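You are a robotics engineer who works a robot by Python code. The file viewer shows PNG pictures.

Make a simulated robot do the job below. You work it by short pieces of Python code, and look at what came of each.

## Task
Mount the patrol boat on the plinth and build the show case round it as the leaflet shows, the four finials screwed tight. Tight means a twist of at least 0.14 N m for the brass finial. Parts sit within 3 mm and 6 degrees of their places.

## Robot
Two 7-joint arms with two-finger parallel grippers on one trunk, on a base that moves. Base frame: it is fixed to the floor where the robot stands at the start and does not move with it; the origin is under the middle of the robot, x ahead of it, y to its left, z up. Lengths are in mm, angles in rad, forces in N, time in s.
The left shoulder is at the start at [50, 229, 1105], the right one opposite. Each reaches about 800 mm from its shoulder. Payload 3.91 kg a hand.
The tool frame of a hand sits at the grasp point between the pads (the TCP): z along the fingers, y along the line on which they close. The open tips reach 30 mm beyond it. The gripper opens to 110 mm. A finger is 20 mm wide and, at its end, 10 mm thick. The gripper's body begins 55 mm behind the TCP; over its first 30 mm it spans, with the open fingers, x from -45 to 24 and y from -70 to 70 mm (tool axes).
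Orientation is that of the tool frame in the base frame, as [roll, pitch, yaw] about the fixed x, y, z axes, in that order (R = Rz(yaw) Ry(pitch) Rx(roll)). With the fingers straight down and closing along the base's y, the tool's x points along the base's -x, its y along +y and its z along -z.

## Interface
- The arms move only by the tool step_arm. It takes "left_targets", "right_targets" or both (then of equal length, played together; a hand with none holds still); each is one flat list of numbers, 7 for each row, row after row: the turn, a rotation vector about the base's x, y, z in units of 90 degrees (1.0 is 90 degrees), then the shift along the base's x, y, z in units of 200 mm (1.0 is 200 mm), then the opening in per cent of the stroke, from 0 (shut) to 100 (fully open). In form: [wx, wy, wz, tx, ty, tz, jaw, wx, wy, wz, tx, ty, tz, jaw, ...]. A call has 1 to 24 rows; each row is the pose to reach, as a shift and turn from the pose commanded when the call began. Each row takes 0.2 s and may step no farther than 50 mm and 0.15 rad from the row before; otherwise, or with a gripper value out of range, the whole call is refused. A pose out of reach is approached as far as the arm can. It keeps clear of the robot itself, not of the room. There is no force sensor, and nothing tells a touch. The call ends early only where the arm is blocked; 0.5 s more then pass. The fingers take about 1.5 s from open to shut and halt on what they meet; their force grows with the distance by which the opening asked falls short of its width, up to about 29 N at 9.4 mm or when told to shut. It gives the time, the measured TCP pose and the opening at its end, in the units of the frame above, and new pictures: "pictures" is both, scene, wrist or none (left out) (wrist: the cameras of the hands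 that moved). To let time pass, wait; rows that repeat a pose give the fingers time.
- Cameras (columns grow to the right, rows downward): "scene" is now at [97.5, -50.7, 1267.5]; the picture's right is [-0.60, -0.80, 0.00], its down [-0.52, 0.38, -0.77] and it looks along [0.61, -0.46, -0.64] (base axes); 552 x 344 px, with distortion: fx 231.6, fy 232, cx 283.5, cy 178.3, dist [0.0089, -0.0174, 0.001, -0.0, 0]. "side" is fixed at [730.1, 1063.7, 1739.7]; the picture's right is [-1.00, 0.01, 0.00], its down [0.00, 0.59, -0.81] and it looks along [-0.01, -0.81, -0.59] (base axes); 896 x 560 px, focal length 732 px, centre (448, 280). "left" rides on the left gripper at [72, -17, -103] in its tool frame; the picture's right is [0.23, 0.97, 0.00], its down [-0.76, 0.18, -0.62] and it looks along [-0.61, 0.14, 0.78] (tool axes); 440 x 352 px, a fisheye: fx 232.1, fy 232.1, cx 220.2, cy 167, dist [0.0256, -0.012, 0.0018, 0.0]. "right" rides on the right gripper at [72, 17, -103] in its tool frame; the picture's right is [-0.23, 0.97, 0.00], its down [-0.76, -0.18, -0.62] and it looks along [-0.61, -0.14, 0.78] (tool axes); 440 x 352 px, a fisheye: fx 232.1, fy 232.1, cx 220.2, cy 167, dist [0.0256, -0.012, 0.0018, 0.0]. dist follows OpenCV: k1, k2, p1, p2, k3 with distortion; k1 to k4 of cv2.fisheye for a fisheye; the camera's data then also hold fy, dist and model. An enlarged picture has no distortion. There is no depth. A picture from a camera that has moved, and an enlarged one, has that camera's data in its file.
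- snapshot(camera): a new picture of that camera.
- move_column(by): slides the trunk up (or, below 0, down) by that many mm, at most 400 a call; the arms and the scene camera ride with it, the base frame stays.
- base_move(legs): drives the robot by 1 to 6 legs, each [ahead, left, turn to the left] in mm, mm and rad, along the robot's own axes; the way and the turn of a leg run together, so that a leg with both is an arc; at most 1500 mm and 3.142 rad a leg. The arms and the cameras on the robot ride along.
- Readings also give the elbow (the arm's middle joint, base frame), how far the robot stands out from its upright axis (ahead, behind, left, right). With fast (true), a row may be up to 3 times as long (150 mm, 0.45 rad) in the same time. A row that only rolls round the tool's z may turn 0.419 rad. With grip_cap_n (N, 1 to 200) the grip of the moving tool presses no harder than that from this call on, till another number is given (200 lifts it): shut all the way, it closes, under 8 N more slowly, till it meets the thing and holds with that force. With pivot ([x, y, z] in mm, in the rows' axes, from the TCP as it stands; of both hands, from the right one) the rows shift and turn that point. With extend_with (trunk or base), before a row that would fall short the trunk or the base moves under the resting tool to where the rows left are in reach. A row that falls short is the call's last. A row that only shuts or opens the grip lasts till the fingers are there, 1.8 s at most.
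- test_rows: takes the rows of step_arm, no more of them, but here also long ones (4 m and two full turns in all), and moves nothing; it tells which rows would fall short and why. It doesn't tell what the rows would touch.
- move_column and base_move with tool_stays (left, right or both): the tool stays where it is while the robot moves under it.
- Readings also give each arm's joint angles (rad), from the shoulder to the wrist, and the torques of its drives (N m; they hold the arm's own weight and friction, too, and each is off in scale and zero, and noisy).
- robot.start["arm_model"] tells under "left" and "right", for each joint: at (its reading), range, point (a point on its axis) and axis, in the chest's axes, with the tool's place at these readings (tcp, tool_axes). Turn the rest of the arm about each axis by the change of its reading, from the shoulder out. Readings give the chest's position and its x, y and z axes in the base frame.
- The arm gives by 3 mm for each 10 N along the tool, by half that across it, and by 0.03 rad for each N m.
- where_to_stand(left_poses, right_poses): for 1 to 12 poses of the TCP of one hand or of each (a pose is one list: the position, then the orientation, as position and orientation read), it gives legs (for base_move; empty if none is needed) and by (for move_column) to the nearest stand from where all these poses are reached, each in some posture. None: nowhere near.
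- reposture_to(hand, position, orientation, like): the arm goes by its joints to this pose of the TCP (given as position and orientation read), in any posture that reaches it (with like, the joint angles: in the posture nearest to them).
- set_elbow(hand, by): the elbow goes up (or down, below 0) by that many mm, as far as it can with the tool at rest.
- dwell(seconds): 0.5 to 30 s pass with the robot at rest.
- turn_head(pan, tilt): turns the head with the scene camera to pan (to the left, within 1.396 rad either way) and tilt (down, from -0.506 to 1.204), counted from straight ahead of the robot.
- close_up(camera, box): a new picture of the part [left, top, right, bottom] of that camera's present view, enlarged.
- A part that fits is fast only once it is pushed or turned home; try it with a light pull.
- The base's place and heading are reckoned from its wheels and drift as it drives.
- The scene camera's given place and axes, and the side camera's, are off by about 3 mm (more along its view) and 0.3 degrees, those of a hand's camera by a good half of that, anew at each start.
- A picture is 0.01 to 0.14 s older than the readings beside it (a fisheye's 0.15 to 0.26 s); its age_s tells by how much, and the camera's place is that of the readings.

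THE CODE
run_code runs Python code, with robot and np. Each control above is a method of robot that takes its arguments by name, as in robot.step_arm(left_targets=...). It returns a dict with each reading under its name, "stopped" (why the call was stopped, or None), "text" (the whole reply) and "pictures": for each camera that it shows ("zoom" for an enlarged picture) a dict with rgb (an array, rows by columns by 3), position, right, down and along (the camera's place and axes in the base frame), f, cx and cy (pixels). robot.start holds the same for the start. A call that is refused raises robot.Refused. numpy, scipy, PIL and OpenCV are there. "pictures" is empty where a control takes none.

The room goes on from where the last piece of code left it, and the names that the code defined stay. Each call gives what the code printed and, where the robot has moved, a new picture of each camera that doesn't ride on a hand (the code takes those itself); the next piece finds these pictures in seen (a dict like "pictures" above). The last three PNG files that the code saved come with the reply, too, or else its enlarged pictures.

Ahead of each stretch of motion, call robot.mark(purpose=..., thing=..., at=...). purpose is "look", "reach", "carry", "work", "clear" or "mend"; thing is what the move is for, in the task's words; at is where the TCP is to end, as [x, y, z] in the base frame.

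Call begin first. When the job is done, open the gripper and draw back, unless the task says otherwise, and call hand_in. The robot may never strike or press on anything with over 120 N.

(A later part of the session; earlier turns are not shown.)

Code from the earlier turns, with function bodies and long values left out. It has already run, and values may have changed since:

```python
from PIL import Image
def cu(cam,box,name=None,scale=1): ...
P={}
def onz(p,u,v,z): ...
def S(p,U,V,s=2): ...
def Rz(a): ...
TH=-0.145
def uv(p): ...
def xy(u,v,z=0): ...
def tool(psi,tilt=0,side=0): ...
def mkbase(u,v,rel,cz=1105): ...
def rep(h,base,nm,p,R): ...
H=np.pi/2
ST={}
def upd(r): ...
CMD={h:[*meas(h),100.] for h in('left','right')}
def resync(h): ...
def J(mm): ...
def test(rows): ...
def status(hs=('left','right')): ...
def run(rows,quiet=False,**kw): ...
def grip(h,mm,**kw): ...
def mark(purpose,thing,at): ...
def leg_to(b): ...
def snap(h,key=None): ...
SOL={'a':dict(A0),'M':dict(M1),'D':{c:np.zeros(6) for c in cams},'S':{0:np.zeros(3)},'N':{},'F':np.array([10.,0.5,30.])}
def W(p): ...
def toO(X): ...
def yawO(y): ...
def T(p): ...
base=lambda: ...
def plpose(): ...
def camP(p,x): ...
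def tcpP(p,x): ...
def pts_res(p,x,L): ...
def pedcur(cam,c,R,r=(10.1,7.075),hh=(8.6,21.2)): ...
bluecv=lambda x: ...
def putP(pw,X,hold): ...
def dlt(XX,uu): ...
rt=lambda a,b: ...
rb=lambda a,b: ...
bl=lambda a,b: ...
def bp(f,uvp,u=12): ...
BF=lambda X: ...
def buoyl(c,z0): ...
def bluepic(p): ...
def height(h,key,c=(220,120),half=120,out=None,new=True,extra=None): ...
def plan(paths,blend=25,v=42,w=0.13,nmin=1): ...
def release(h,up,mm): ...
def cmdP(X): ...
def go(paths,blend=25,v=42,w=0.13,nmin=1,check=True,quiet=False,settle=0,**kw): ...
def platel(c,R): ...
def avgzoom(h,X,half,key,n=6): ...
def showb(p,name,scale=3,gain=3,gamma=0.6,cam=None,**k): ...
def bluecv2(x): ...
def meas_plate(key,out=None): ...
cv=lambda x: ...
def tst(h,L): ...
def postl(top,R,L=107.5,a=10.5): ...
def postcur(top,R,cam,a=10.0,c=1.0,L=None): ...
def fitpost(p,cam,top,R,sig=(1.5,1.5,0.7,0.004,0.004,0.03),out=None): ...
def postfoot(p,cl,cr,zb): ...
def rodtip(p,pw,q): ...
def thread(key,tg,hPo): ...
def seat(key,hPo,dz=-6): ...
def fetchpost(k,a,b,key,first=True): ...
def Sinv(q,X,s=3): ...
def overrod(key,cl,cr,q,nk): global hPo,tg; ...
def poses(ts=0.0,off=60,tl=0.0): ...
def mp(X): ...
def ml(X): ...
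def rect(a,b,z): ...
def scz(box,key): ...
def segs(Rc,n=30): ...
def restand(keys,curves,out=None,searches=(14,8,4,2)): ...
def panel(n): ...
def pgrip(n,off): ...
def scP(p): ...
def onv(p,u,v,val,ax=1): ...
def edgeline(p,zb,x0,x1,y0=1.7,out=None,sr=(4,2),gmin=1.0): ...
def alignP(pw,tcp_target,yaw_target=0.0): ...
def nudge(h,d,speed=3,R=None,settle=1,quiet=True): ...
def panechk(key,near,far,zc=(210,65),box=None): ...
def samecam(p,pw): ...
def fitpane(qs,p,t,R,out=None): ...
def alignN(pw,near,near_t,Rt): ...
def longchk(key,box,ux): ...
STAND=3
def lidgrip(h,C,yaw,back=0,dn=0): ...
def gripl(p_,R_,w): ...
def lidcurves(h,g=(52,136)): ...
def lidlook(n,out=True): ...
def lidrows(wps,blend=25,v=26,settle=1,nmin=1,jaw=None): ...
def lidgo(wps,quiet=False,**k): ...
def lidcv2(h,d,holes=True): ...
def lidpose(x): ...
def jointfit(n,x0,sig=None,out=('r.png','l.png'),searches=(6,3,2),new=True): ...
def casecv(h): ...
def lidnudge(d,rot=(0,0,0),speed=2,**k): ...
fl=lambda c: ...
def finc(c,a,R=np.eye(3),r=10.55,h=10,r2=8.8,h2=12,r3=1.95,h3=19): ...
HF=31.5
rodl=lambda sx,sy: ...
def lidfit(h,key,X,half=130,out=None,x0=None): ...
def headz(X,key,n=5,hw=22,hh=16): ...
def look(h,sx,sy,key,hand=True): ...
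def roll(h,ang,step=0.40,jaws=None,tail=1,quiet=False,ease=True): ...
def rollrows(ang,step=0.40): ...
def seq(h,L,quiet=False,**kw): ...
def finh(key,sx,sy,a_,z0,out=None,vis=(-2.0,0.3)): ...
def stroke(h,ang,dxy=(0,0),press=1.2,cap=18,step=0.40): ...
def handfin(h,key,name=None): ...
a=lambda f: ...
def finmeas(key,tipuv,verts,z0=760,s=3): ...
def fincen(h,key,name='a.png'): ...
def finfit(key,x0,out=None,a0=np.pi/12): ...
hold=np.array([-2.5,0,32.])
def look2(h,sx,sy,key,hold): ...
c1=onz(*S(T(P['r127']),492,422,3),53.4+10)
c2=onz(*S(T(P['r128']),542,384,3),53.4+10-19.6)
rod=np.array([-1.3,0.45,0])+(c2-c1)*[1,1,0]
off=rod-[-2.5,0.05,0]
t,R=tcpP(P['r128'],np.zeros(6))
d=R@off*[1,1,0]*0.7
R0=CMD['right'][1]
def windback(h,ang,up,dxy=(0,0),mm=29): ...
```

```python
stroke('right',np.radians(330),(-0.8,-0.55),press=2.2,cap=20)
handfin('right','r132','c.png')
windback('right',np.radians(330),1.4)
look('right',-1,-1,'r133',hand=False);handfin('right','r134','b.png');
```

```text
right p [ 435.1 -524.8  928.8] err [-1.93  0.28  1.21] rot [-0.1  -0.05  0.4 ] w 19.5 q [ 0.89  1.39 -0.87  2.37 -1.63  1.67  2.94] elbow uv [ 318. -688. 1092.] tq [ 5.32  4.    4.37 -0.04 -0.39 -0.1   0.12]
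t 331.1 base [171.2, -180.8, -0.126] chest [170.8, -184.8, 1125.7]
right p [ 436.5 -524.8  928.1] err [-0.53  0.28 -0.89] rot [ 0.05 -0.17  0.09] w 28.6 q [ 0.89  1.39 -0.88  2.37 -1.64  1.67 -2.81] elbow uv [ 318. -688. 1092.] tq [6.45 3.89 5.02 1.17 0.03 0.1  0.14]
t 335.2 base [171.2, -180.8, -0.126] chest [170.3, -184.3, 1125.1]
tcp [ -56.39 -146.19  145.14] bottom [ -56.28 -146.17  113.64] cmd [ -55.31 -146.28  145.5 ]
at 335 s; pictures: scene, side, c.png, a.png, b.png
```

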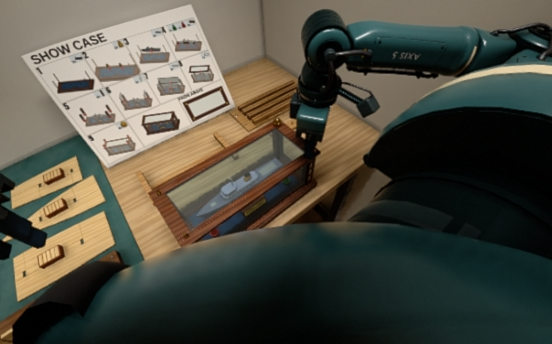

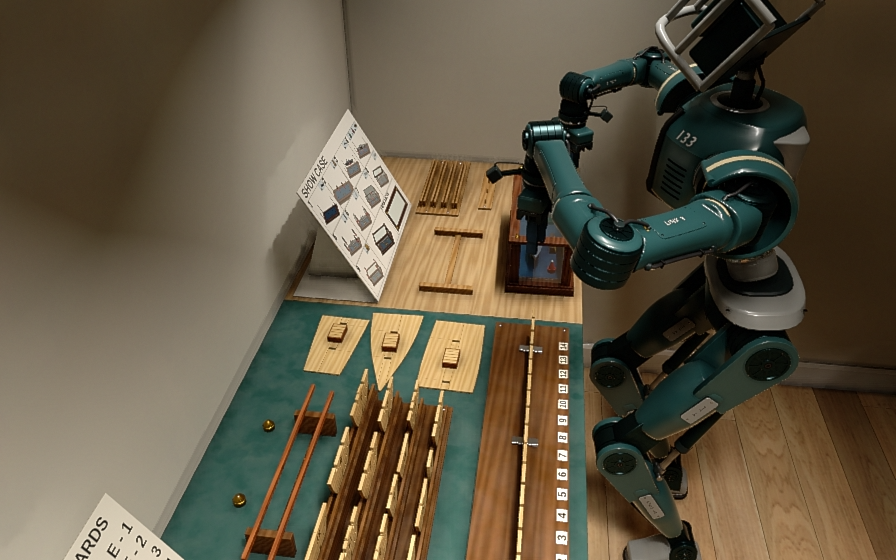

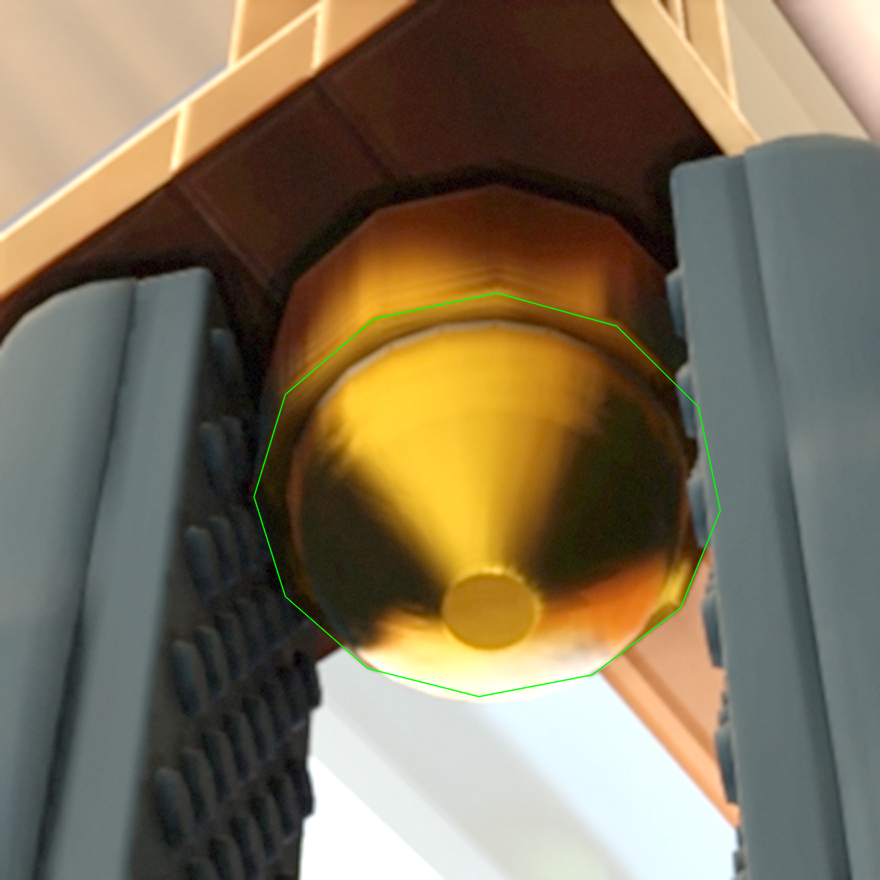

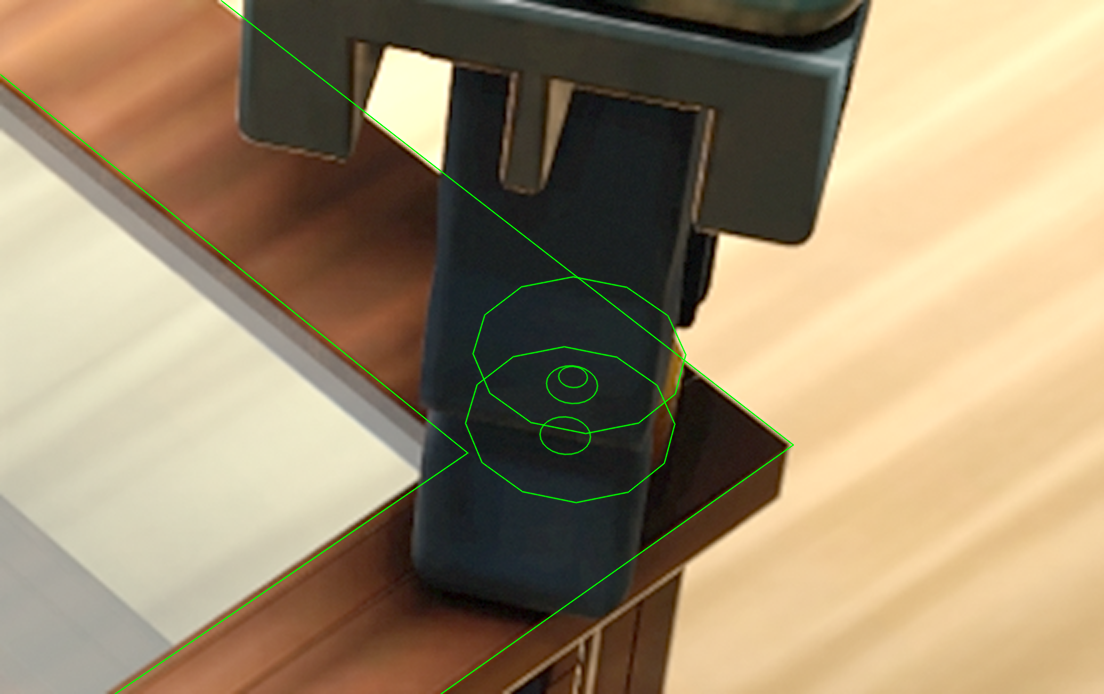

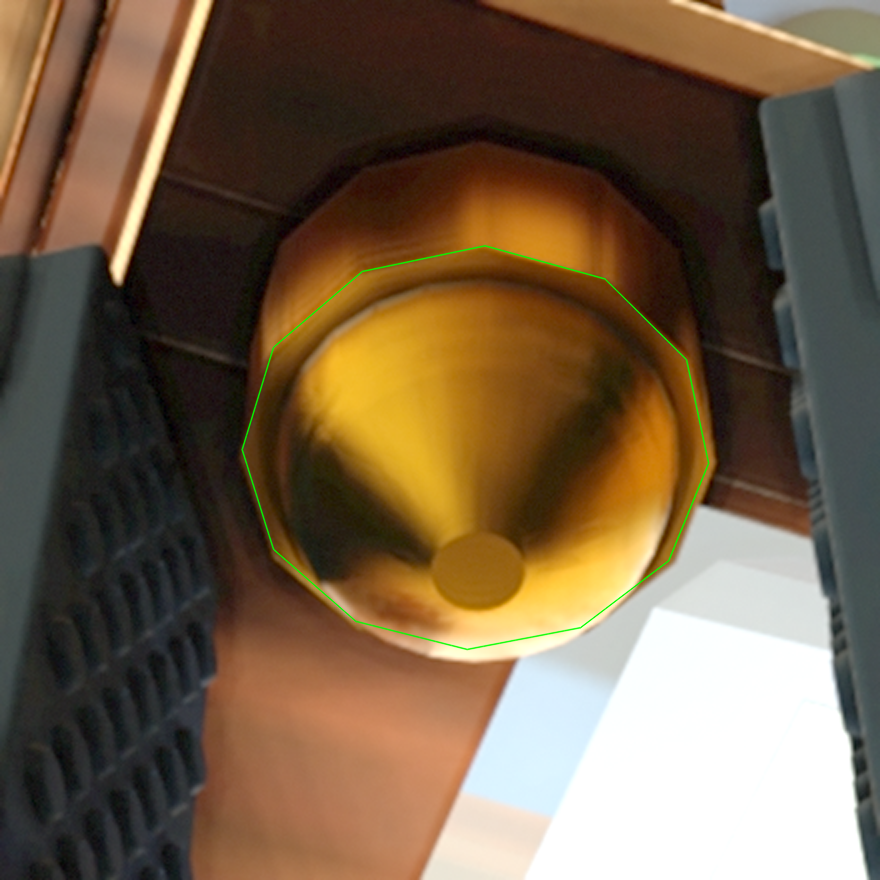

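```python
def cycle(h,press=0.7,up=0.0,ang=330,back=330,cap=20):
    stroke(h,np.radians(ang),(0,0),press=press,cap=cap);tq=ST[h+'_joint torques'][6]
    windback(h,np.radians(back),up);return tq
for i in range(3):
    tq=cycle('right',press=0.6,back=330 if i<2 else 300);print('stroke',i+2,tq)
    if tq>0.24: break
look('right',-1,-1,'r135',hand=False);handfin('right','r136','b.png');
```

```text
right p [ 435.4 -525.2  927.9] err [-1.63 -0.12 -0.49] rot [-0.05  0.14 -0.12] w 19.6 q [ 0.81  1.38 -0.8   2.37 -1.66  1.68  2.94] elbow uv [ 313. -686. 1089.] tq [ 8.83  5.51  6.71  0.09 -0.3   0.31  0.03]
t 340.3 base [171.2, -180.8, -0.126] chest [171.3, -185.1, 1129.3]
right p [ 437.6 -525.5  927.5] err [ 0.57 -0.42 -0.89] rot [-0.18 -0.35 -0.02] w 28.9 q [ 0.81  1.38 -0.82  2.37 -1.66  1.66 -2.82] elbow uv [ 316. -682. 1094.] tq [ 6.28  4.68  4.78  0.83  0.05 -0.05  0.08]
t 344.9 base [171.2, -180.8, -0.126] chest [171.3, -183.2, 1131.3]
stroke 2 0.03
right p [ 435.2 -524.4  929.2] err [-1.83  0.68  1.41] rot [ 0.22 -0.18  0.11] w 19.6 q [ 0.71  1.37 -0.71  2.37 -1.67  1.68  2.94] elbow uv [ 314. -685. 1086.] tq [ 6.33  6.82  5.36  0.25 -0.26  0.26  0.15]
t 349.3 base [171.3, -180.8, -0.126] chest [171.4, -182.9, 1131.3]
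right p [ 436.7 -526.2  928.1] err [-0.33 -1.12  0.31] rot [-0.11 -0.12  0.32] w 28.7 q [ 0.77  1.37 -0.77  2.36 -1.67  1.68 -2.83] elbow uv [ 316. -686. 1090.] tq [7.15 4.71 5.   0.97 0.1  0.08 0.08]
t 353.4 base [171.2, -180.8, -0.126] chest [171.3, -183.8, 1132.5]
stroke 3 0.15
right p [ 436.4 -523.7  926.9] err [-0.63  1.38 -0.29] rot [ 0.11 -0.03 -0.06] w 19.6 q [ 0.74  1.37 -0.74  2.37 -1.67  1.68  2.94] elbow uv [ 317. -684. 1086.] tq [ 6.67  5.37  5.54  0.03 -0.41  0.07  0.13]
t 357.8 base [171.2, -180.8, -0.126] chest [171.2, -183.6, 1132.0]
right p [ 436.9 -525.6  928.9] err [-0.13 -0.52  1.71] rot [-0.15  0.01  0.11] w 28.6 q [ 0.84  1.38 -0.84  2.37 -1.65  1.67 -2.29] elbow uv [ 318. -688. 1091.] tq [ 6.21  5.03  5.12  0.82  0.14 -0.11  0.09]
t 361.6 base [171.2, -180.8, -0.126] chest [169.5, -184.1, 1128.2]
stroke 4 0.13
tcp [ -55.67 -146.35  144.62] bottom [ -55.68 -146.44  113.12] cmd [ -55.31 -146.28  143.7 ]
at 362 s; pictures: scene, side, a.png, b.png
```

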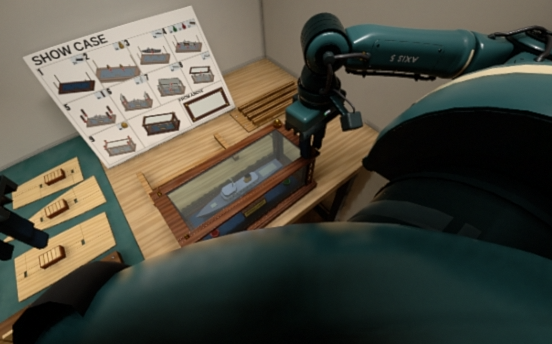

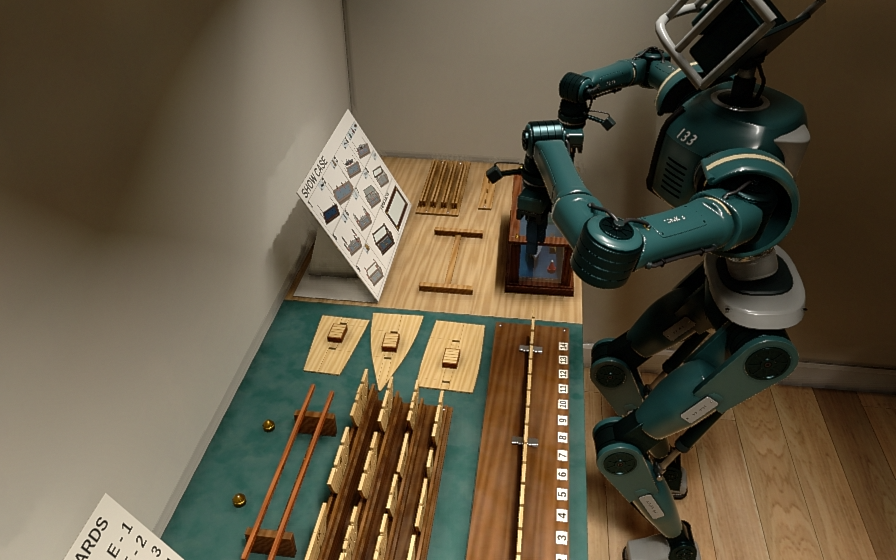

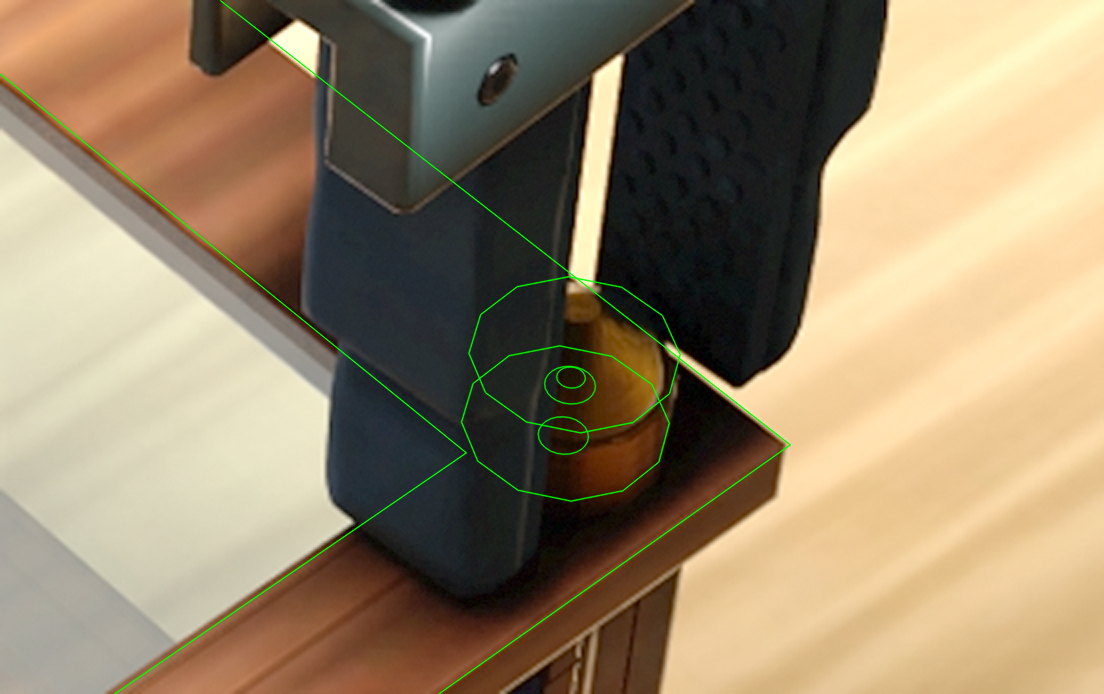

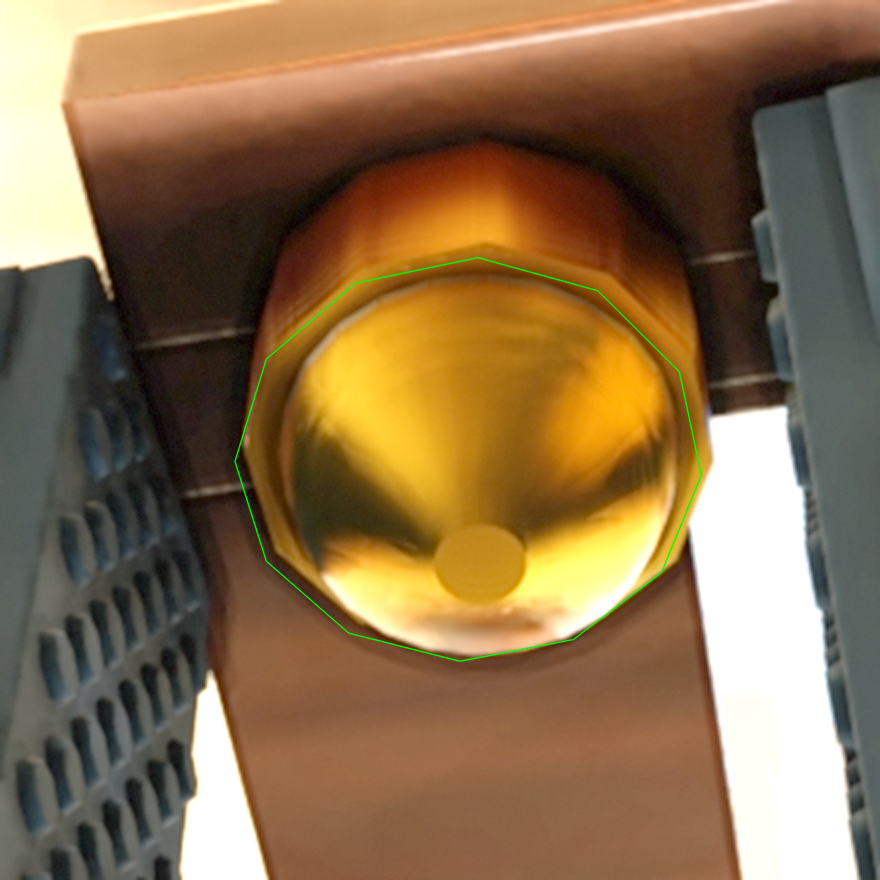

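```python
def tighten(h,first,idle,goal=0.23,step=25,qmax=2.97,dxy=(0,0),press=0.4):
    stroke(h,np.radians(first),dxy,press=press,cap=200,step=0.33);tot=first;log=[(tot,round(ST[h+'_joint torques'][6]-idle,2))]
    while log[-1][1]<goal and ST[h+'_joint angles'][6]+np.radians(step)<qmax:
        if len(log)>1 and log[-2][1]>0.15 and log[-1][1]<log[-2][1]-0.07: break
        seq(h,[(np.radians(step/2),np.zeros(3),0),(np.radians(step),np.zeros(3),0)],quiet=True);tot+=step
        log.append((tot,round(ST[h+'_joint torques'][6]-idle,2),ST[h+'_width']))
    print(log);return log
tighten('right',160,0.115)
look('right',-1,-1,'r137',hand=False);handfin('right','r138','b.png');
```

```text
right p [ 435.7 -524.6  927.2] err [-1.33  0.48  0.41] rot [0.04 0.19 0.03] w 19.6 q [ 0.78  1.37 -0.77  2.37 -1.66  1.69  0.5 ] elbow uv [ 316. -685. 1087.] tq [ 6.09  3.69  4.99  0.82 -0.09 -0.59  0.26]
t 364.6 base [171.2, -180.8, -0.126] chest [169.1, -184.2, 1128.2]
[(160, 0.15), (185, 0.18, 19.6), (210, 0.26, 19.7)]
tcp [ -55.25 -146.1   143.83] bottom [ -55.34 -145.99  112.33] cmd [ -55.31 -146.28  143.3 ]
at 366 s; pictures: scene, side, a.png, b.png
```

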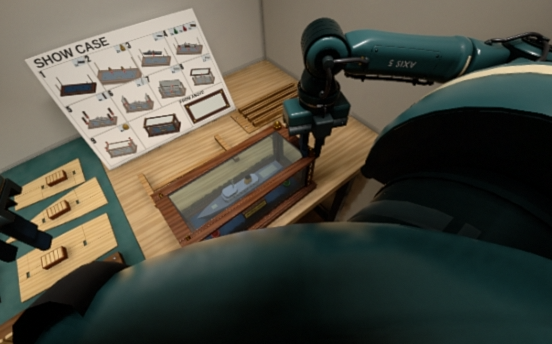

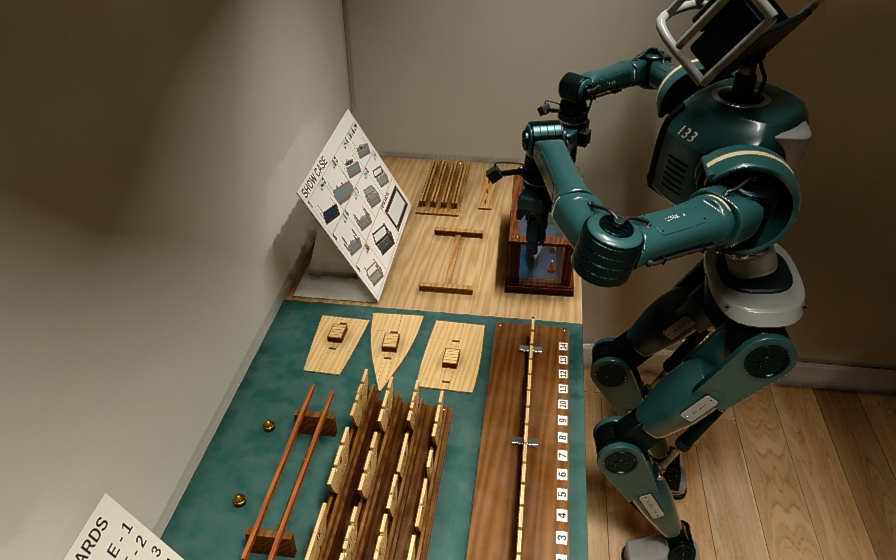

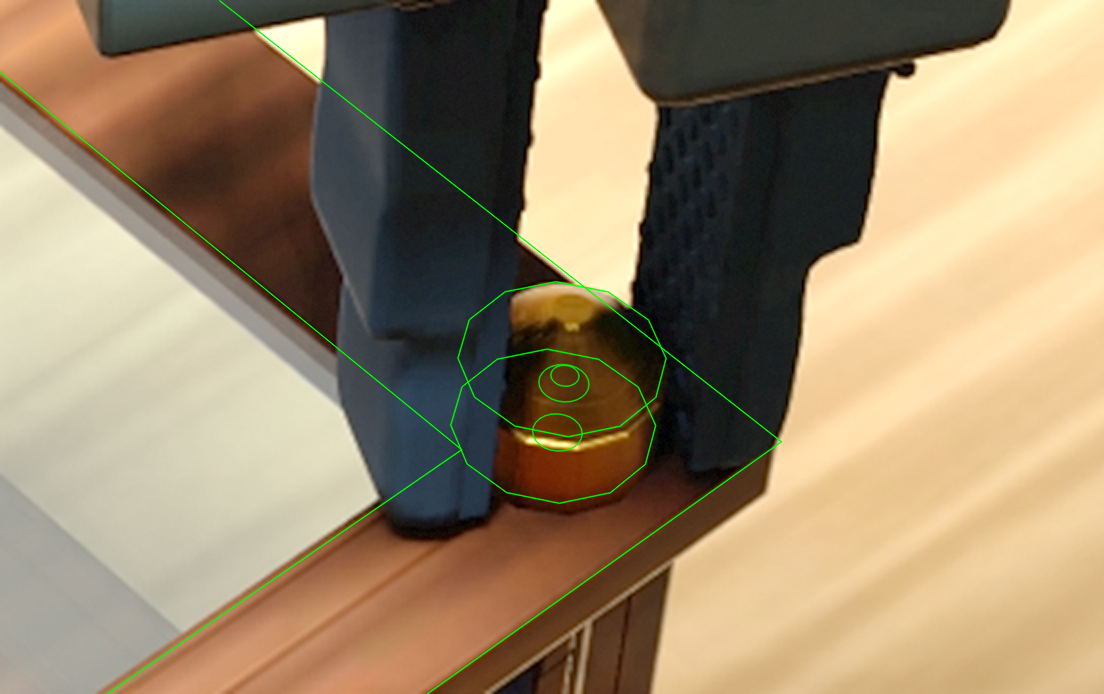

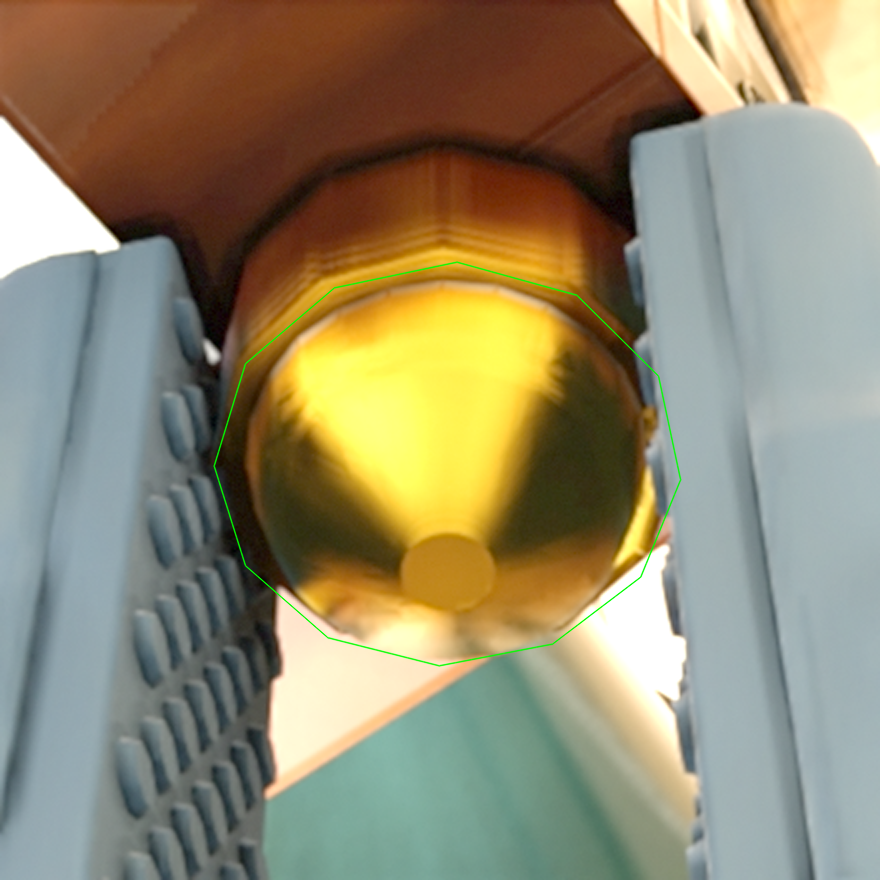

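```python
print(ST['stands out'],ST['trunk travel left (down, up)'],SOL['M']['finA'],SOL['M']['finB'],SOL['S'])
print([k for k in P if not k.startswith(('r','l','sr'))])
st=robot.start['pictures'];print(st.keys())
im=st['scene']['rgb'];Image.fromarray((255*(im/255.)**0.55).astype(np.uint8)).resize((1104,688),Image.BICUBIC).save('a.png')
z=cu('side',[480,180,896,560]);Image.fromarray((255*(z['rgb']/255.)**0.6).astype(np.uint8)).save('b.png');print(z['rgb'].shape)
```

```text
[475.0, 295.0, 496.0, 597.0] [-352.0, 151.0] [1045.78  162.57  778.  ] [1061.77  320.7   777.47] {0: array([0., 0., 0.]), 1: array([ 0.76, -0.52,  0.01]), 2: array([-1.4, -3.1,  0. ]), 3: array([-1.7, -2.5,  0. ])}
['sc1', 'sd1', 'post_sc', 'wall', 'sd2', 'pan_sd', 'pan_sc', 'far_sd', 'gl', 'gr', 'far_sc', 'far_sd2', 'far_sd3', 'far_sd4', 'sdB', 'sdG', 'scG', 'sc5', 'sc6', 'sc7', 'sc8', 'sc9', 'sc10', 'sc11', 'sc12', 'sc13', 'sc14', 'sdL', 'sc15', 'sc16', 's102', 's115b']
dict_keys(['scene', 'right', 'left', 'side'])
(560, 896, 3)
at 366 s; pictures: a.png, b.png
```

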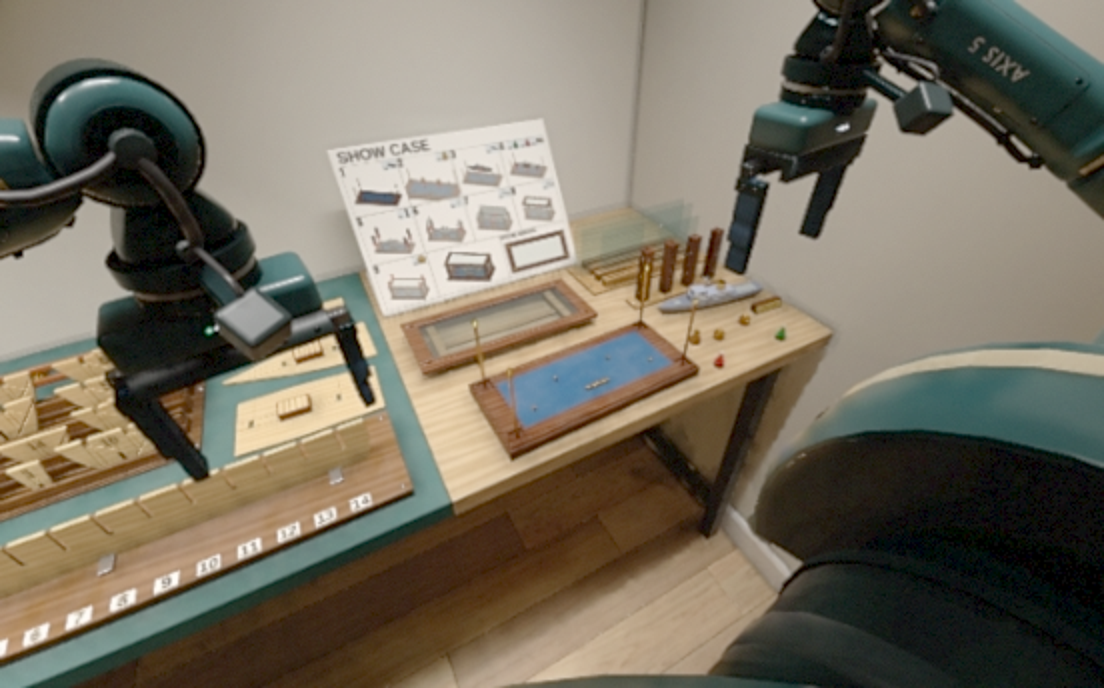

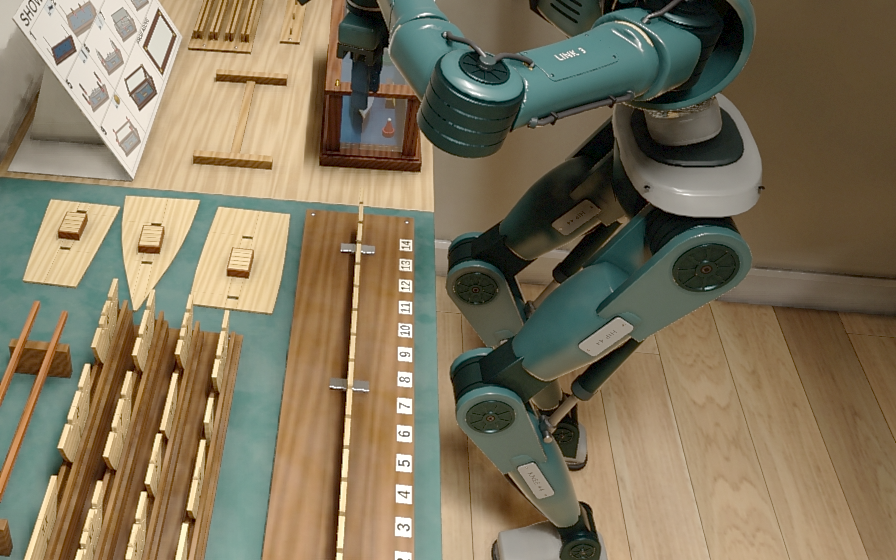

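```python
z['cam']='side';z['stand']=STAND;P['sdleg']=z;q=W(z)
def onv(q,U,V,v):
    a=onz(q,U,V,0);c=np.array(q['position']);A=uv(a);C=uv(c);t=(v-C[1])/(A[1]-C[1]);return (C+t*(A-C)).round()
for v in(0,46,90):
    print(v,'hip',onv(q,707,270,v),'knee',onv(q,492,417,v),'ankle',onv(q,581,548,v),'thigh front',onv(q,540,290,v-50),onv(q,600,240,v-50),'knee front',onv(q,452,385,v-50))
print('foot',uv(onz(q,495,545,50)),uv(onz(q,585,465,10)))
fA=toO(SOL['M']['finA']);fB=toO(SOL['M']['finB'])
for u_,v_,rel in((215,300,-1.2),(235,300,-1.57),(200,300,-1.0)):
    b=mkbase(u_,v_,rel,1110);print('--',u_,v_,rel)
    for nm,X in(('A',[fA[0],fA[1],792]),('B',[fB[0],fB[1],792]),('BL',cmdP([56,146,143])),('FL',cmdP([-56,146,143]))):
        rep('left',b,nm,np.array(X),tool(TH+(0 if len(nm)==1 else -1.57)))
```

```text
0 hip [ 92.   0. 747.] knee [331.   0. 409.] ankle [141.   0. 103.] thigh front [291. -50. 638.] [225. -50. 742.] knee front [393. -50. 417.]
46 hip [111.  46. 787.] knee [341.  46. 461.] ankle [158.  46. 167.] thigh front [301.  -4. 679.] [238.  -4. 780.] knee front [399.  -4. 467.]
90 hip [129.  90. 824.] knee [350.  90. 512.] ankle [174.  90. 230.] thigh front [311.  40. 719.] [251.  40. 816.] knee front [406.  40. 515.]
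foot [276.39 -22.43  50.  ] [  87.36 -252.68   10.  ]
-- 215 300 -1.2
left A d=581 margin 0.73 [ 1.07  1.48 -1.59  0.77 -1.21  1.19  0.41] elbow v 231..421 z 993..1126
left B d=590 margin 0.63 [-0.41  1.67 -0.89  0.66 -0.32  1.03 -0.13] elbow v 336..484 z 1007..1120
left BL d=523 margin 0.49 [ 1.66  0.54 -1.71  1.22 -1.47  1.51  0.3 ] elbow v 119..132 z 1012..1132
left FL d=503 margin 0.53 [ 1.87  0.32 -2.03  1.34 -1.2   1.3   0.53] elbow v 93..97 z 1015..1190
-- 235 300 -1.57
left A d=567 margin 0.58 [ 0.29  1.79 -1.99  0.9   0.15  0.89 -0.19] elbow v 244..394 z 939..1156
left B d=600 margin 0.47 [ 2.5   1.79  0.84  0.52  1.5   1.33 -0.66] elbow v 309..413 z 1003..1092
left BL d=435 margin 0.56 [ 1.91  1.14 -1.99  1.69 -1.44  1.45  0.51] elbow v 98..110 z 1004..1154
left FL d=416 margin 0.35 [ 2.07  0.85 -2.22  1.78 -1.3   1.26  0.78] elbow v 49..53 z 1004..1277
-- 200 300 -1.0
left A d=610 margin 0.21 [ 1.08  0.93 -0.51  0.25 -2.27  1.44  0.21] elbow v 361..365 z 1034..1055
left B d=607 margin 0.34 [ 0.69  1.2  -0.36  0.38 -2.    1.44  0.02] elbow v 450..465 z 1030..1075
left BL d=574 margin 0.52 [ 1.67  0.16 -1.79  0.83 -1.36  1.49  0.08] elbow v 132..140 z 1048..1171
left FL d=552 margin 0.47 [ 1.63  0.07 -1.65  1.02 -1.48  1.53  0.38] elbow v 119..122 z 1055..1168
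at 366 s; pictures: none, as the robot has not moved
```

```python
s0=dict(st['side']);s0['cam']='side';s0['stand']=0
s1=snap('side');s1['stand']=STAND
f=lambda im:Image.fromarray((255*(im[200:560,560:896]/255.)**0.55).astype(np.uint8)).resize((1008,1080),Image.BICUBIC)
f(s0['rgb']).save('a.png');f(s1['rgb']).save('b.png')
print(robot.start['chest position'],ST['chest position'],base())
```

```text
[0.2, -0.9, 1105.2] [171.4, -184.2, 1134.9] (171.4, -184.2, np.float64(-0.12976289499157925), 1134.9)
at 366 s; pictures: a.png, b.png
```

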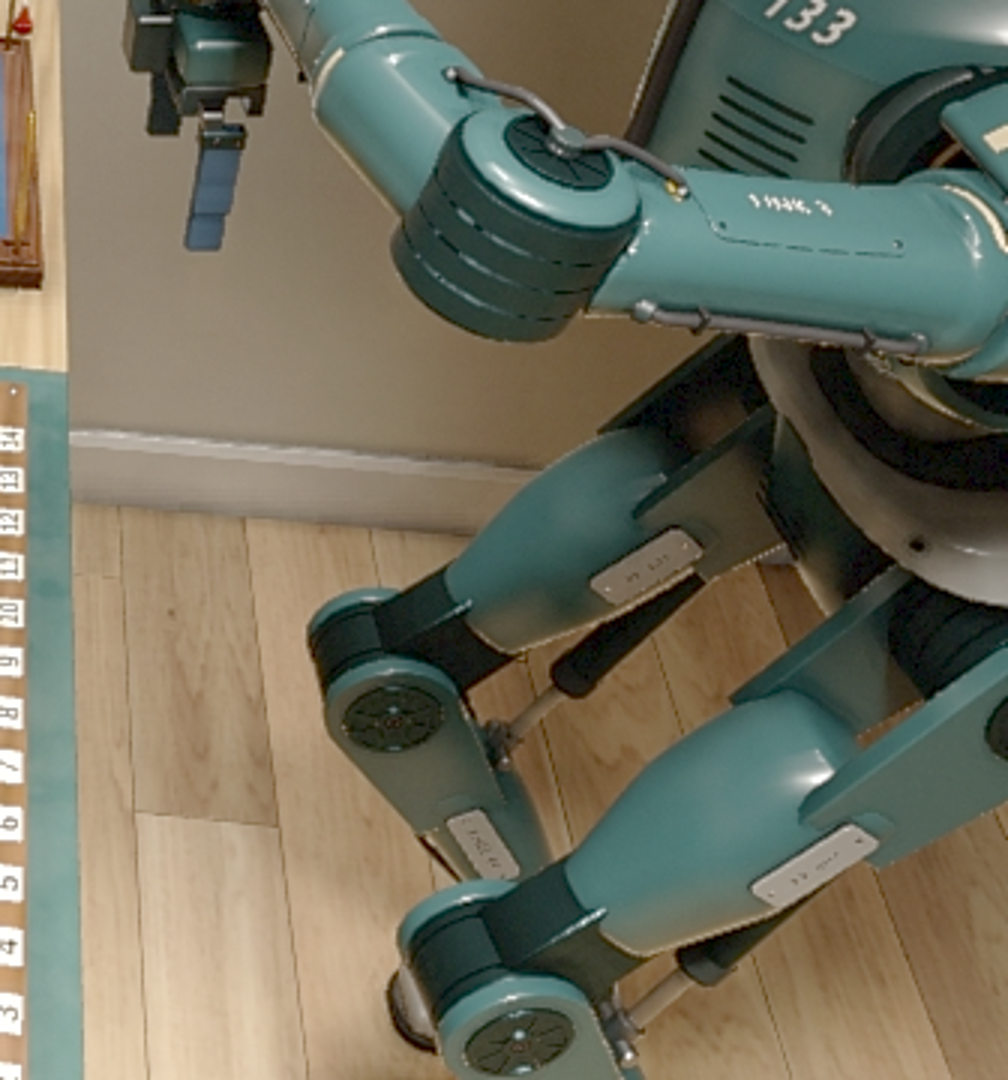

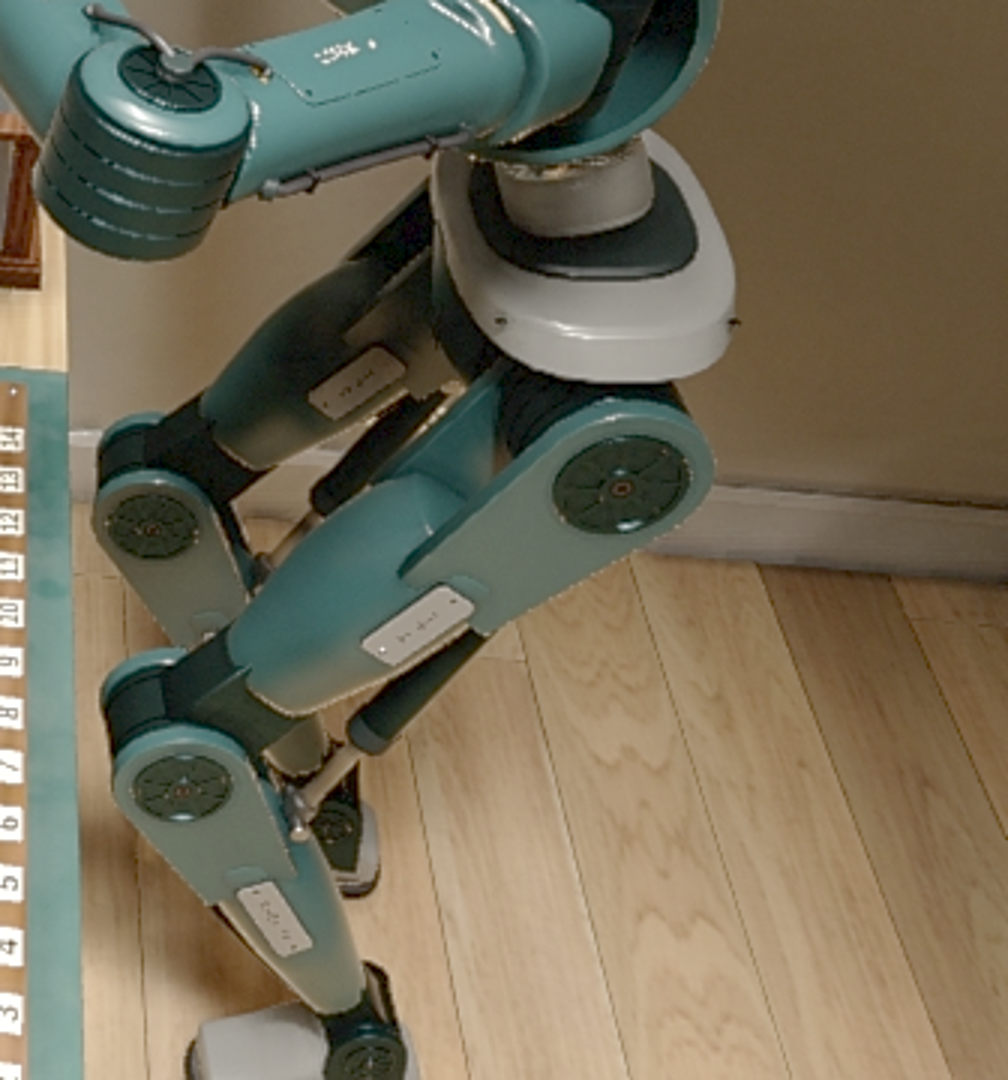

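```python
def rray(s,U,V,b,corr):
    q=W(s);u=560+(U+.5)/3-.5;v=200+(V+.5)/3-.5;a=onz(q,u,v,0);c=np.array(q['position'])
    f=lambda X:Rz(-b[2])@(X-[b[0],b[1],0])-corr
    return f(c),(f(a)-f(c))/np.linalg.norm(a-c)
def x2(r1,r2):
    A=sum(np.eye(3)-np.outer(d,d) for c,d in(r1,r2));B=sum((np.eye(3)-np.outer(d,d))@c for c,d in(r1,r2));X=np.linalg.solve(A,B)
    return X.round(),[round(np.linalg.norm(np.cross(X-c,d)),1) for c,d in(r1,r2)]
b1=(171.2-1.7,-180.8-2.5,-0.126)
for nm,a,b_,c in(('plate',(815,866),(417,624),[-10,0,22]),('Lknee',(520,1040),(182,789),[-20,0,15]),('Rknee in',(393,718),(152,527),[-20,0,15]),('screw',(918,545),(501,321),[0,0,30]),('Rplate',(646,567),(357,384),[-10,0,22])):
    print(nm,x2(rray(s0,*a,(0,0,0),np.zeros(3)),rray(s1,*b_,b1,np.array(c,float))))
```

```text
plate (array([ 38., 222., 654.]), [np.float64(3.7), np.float64(3.7)])
Lknee (array([177., 224., 480.]), [np.float64(4.7), np.float64(4.7)])
Rknee in (array([182., -54., 475.]), [np.float64(4.4), np.float64(4.4)])
screw (array([  2., 143., 842.]), [np.float64(3.8), np.float64(3.8)])
Rplate (array([ 41., -41., 645.]), [np.float64(4.3), np.float64(4.3)])
at 366 s; pictures: none, as the robot has not moved
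```

```python
b4=mkbase(210,335,-1.30,1100)
for nm,X in(('A',[fA[0],fA[1],792]),('B',[fB[0],fB[1],792]),('BL',cmdP([56,146,143])),('FL',cmdP([-56,146,143]))):
    rep('left',b4,nm,np.array(X),tool(TH+(0 if len(nm)==1 else -1.57)))
c0=CMD['right'][0].copy();pk=c0+xy(-40,30,0)*[1,1,0]+[0,0,95]
mark('clear','brass finial',pk)
grip('right',34,quiet=True)
go({'right':[(c0+[0,0,35],None,None,30),(pk,None,None,42)]})
print(leg_to(b4))
```

```text
left A d=582 margin 0.72 [ 0.91  1.56 -1.48  0.76 -1.14  1.19  0.41] elbow v 340..422 z 1016..1131
left B d=587 margin 0.66 [ 0.25  1.7  -1.57  0.69 -0.29  1.03 -0.12] elbow v 420..491 z 991..1123
left BL d=535 margin 0.50 [ 1.71  0.6  -1.77  1.14 -1.42  1.51  0.26] elbow v 126..134 z 1035..1132
left FL d=515 margin 0.54 [ 1.74  0.44 -1.8   1.27 -1.38  1.47  0.53] elbow v 98..104 z 1023..1143
right p [ 400.5 -490.4 1021.9] err [-1.28 -0.79  0.11] rot [0.   0.07 0.01] w 33.6 q [ 1.05  1.29 -0.65  2.49 -1.32  1.93  1.62] elbow uv [ 344. -680. 1100.] tq [ 6.44  3.38  4.5  -0.52  0.16 -0.04  0.12]
t 368.2 base [171.2, -180.8, -0.126] chest [170.6, -184.1, 1136.0]
[-302.1512275078918, 431.4637919303712, -1.319]
at 368 s; pictures: scene, side
```

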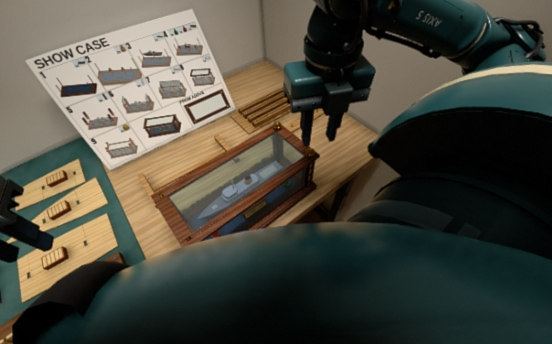

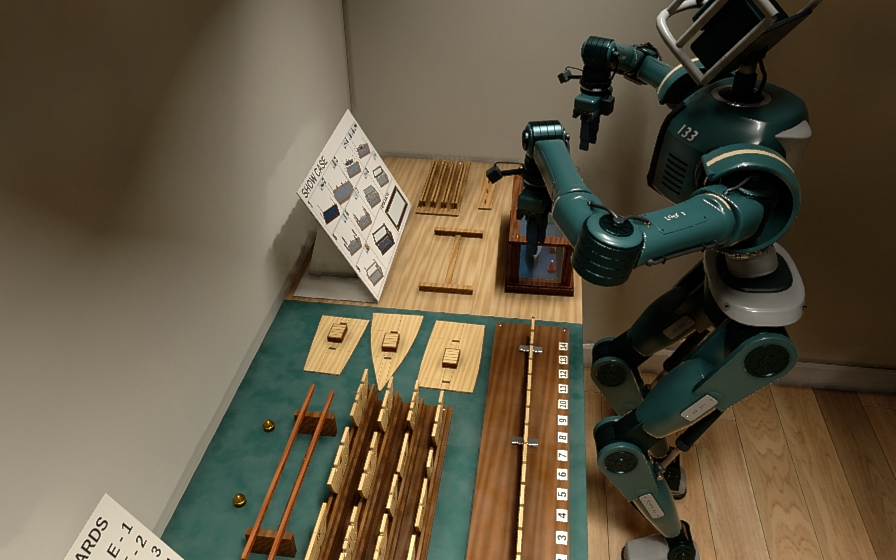

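```python
mark('reach','brass finial',[fB[0],fB[1],792])
r=upd(robot.base_move(legs=[leg_to(b4)]));print(r['stopped'],r['text'][:300])
STAND+=1;SOL['S'][STAND]=SOL['S'][STAND-1].copy()
assert not r['stopped']
r=upd(robot.move_column(by=-50));print(r['stopped'])
r=upd(robot.turn_head(pan=0.55,tilt=0.62))
resync('left');resync('right');status();print(uv(np.array(ST['chest position'])),base()[2]-TH)
```

```text
None time_s: 372.4
left_position: [447.9, -53.8, 1010.9]
left_orientation: [3.14, 0.003, -1.785]
left_width: 34.2
left_joint angles: [1.703, 0.791, -1.501, 2.091, -1.403, 1.665, 0.997]
left_joint torques: [10.64, -0.08, 5.66, 0.0, -0.07, 0.05, 0.0]
left_elbow: [718.9, 67.3, 1167.6]
right_position: [15.5,
None
left p [448.9 -53.8 960.3] err [0. 0. 0.] rot [0. 0. 0.] w 34.2 q [ 1.7   0.79 -1.5   2.09 -1.4   1.67  1.  ] elbow uv [ 705.  173. 1119.] tq [10.89  0.08  6.09  0.3  -0.07  0.1  -0.01]
right p [ 14.1  10.6 971.8] err [0. 0. 0.] rot [0. 0. 0.] w 33.6 q [ 1.05  1.29 -0.65  2.49 -1.32  1.93  1.62] elbow uv [-258.   73. 1052.] tq [ 6.53  2.85  4.16 -0.64  0.08 -0.01  0.08]
t 375.4 base [258.5, 302.4, -1.475] chest [258.7, 304.2, 1085.1]
[ 212.03  338.39 1085.1 ] -1.3244262172681784
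at 375 s; pictures: scene, side
```

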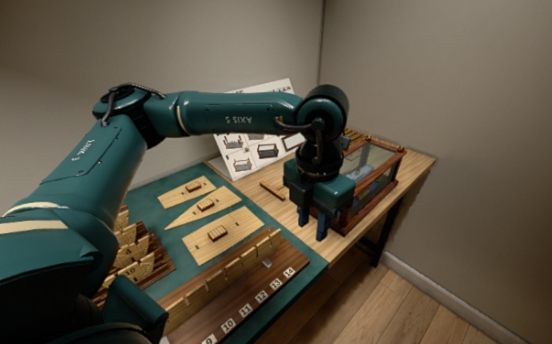

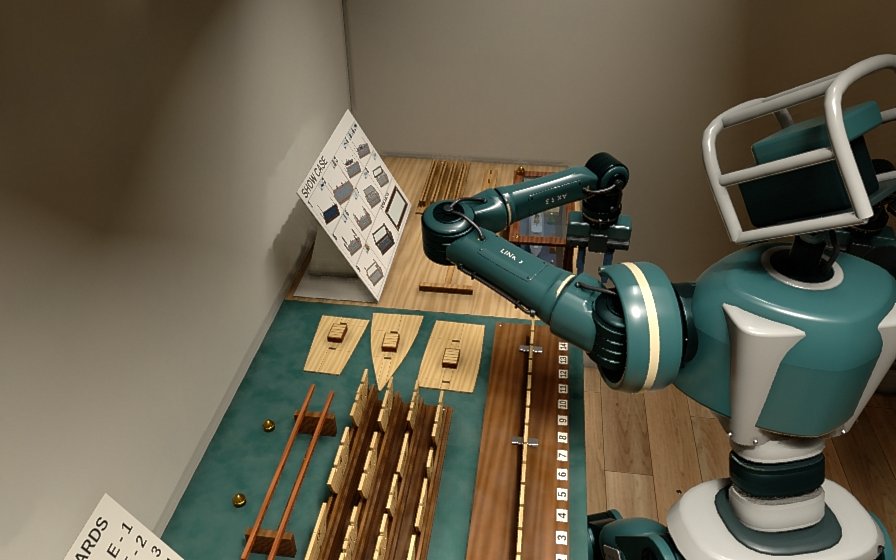

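```python
fA=toO(SOL['M']['finA']);fB=toO(SOL['M']['finB'])
RA=tool(TH-1.25);hov=np.array([fA[0],fA[1],872.])
mark('reach','brass finial',[fA[0],fA[1],792])
wp=[(xy(720,60,975),tool(TH-1.5),J(34),42),(xy(900,215,965),tool(TH-1.33),None,42),(hov+[0,0,45]+xy(-12,-10,0)*[1,1,0],RA,None,42),(hov,RA,None,30)]
rows=plan({'left':wp},blend=60);print(len(rows['left']),test(rows))
for p_,R_,j in rows['left']: print(uv(p_).round(),end=' ')
rows['left']+=[rows['left'][-1]];run(rows)
p=avgzoom('left',[fA[0],fA[1],770],70,'l140',n=3)
showb(p,'a.png',3,1.3,0.7,lines=fl(fA))
```

```text
20 every row is in reach
[466.  14. 961.] [501.  20. 963.] [541.  28. 965.] [582.  35. 967.] [622.  42. 970.] [663.  50. 972.] [702.  61. 973.] [739.  79. 973.] [771. 104. 972.] [803. 131. 970.] [834. 158. 969.] [865. 185. 967.] [896. 212. 961.] [926. 238. 952.] [955. 264. 939.] [984. 290. 925.] [1004.  308.  903.] [1010.  312.  883.] [1012.  314.  874.] [1013.  315.  872.] left p [1046.9  164.7  870.6] err [-0.58 -0.37 -1.4 ] rot [0.23 0.01 0.23] w 34.2 q [ 1.47  1.71 -1.59  0.9  -1.49  1.49 -0.74] elbow uv [ 742.  443. 1084.] tq [1.95 1.99 4.73 0.44 0.   0.02 0.08]
t 379.9 base [258.5, 302.5, -1.475] chest [259.5, 303.8, 1082.8]
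at 380 s; pictures: scene, side, a.png
```

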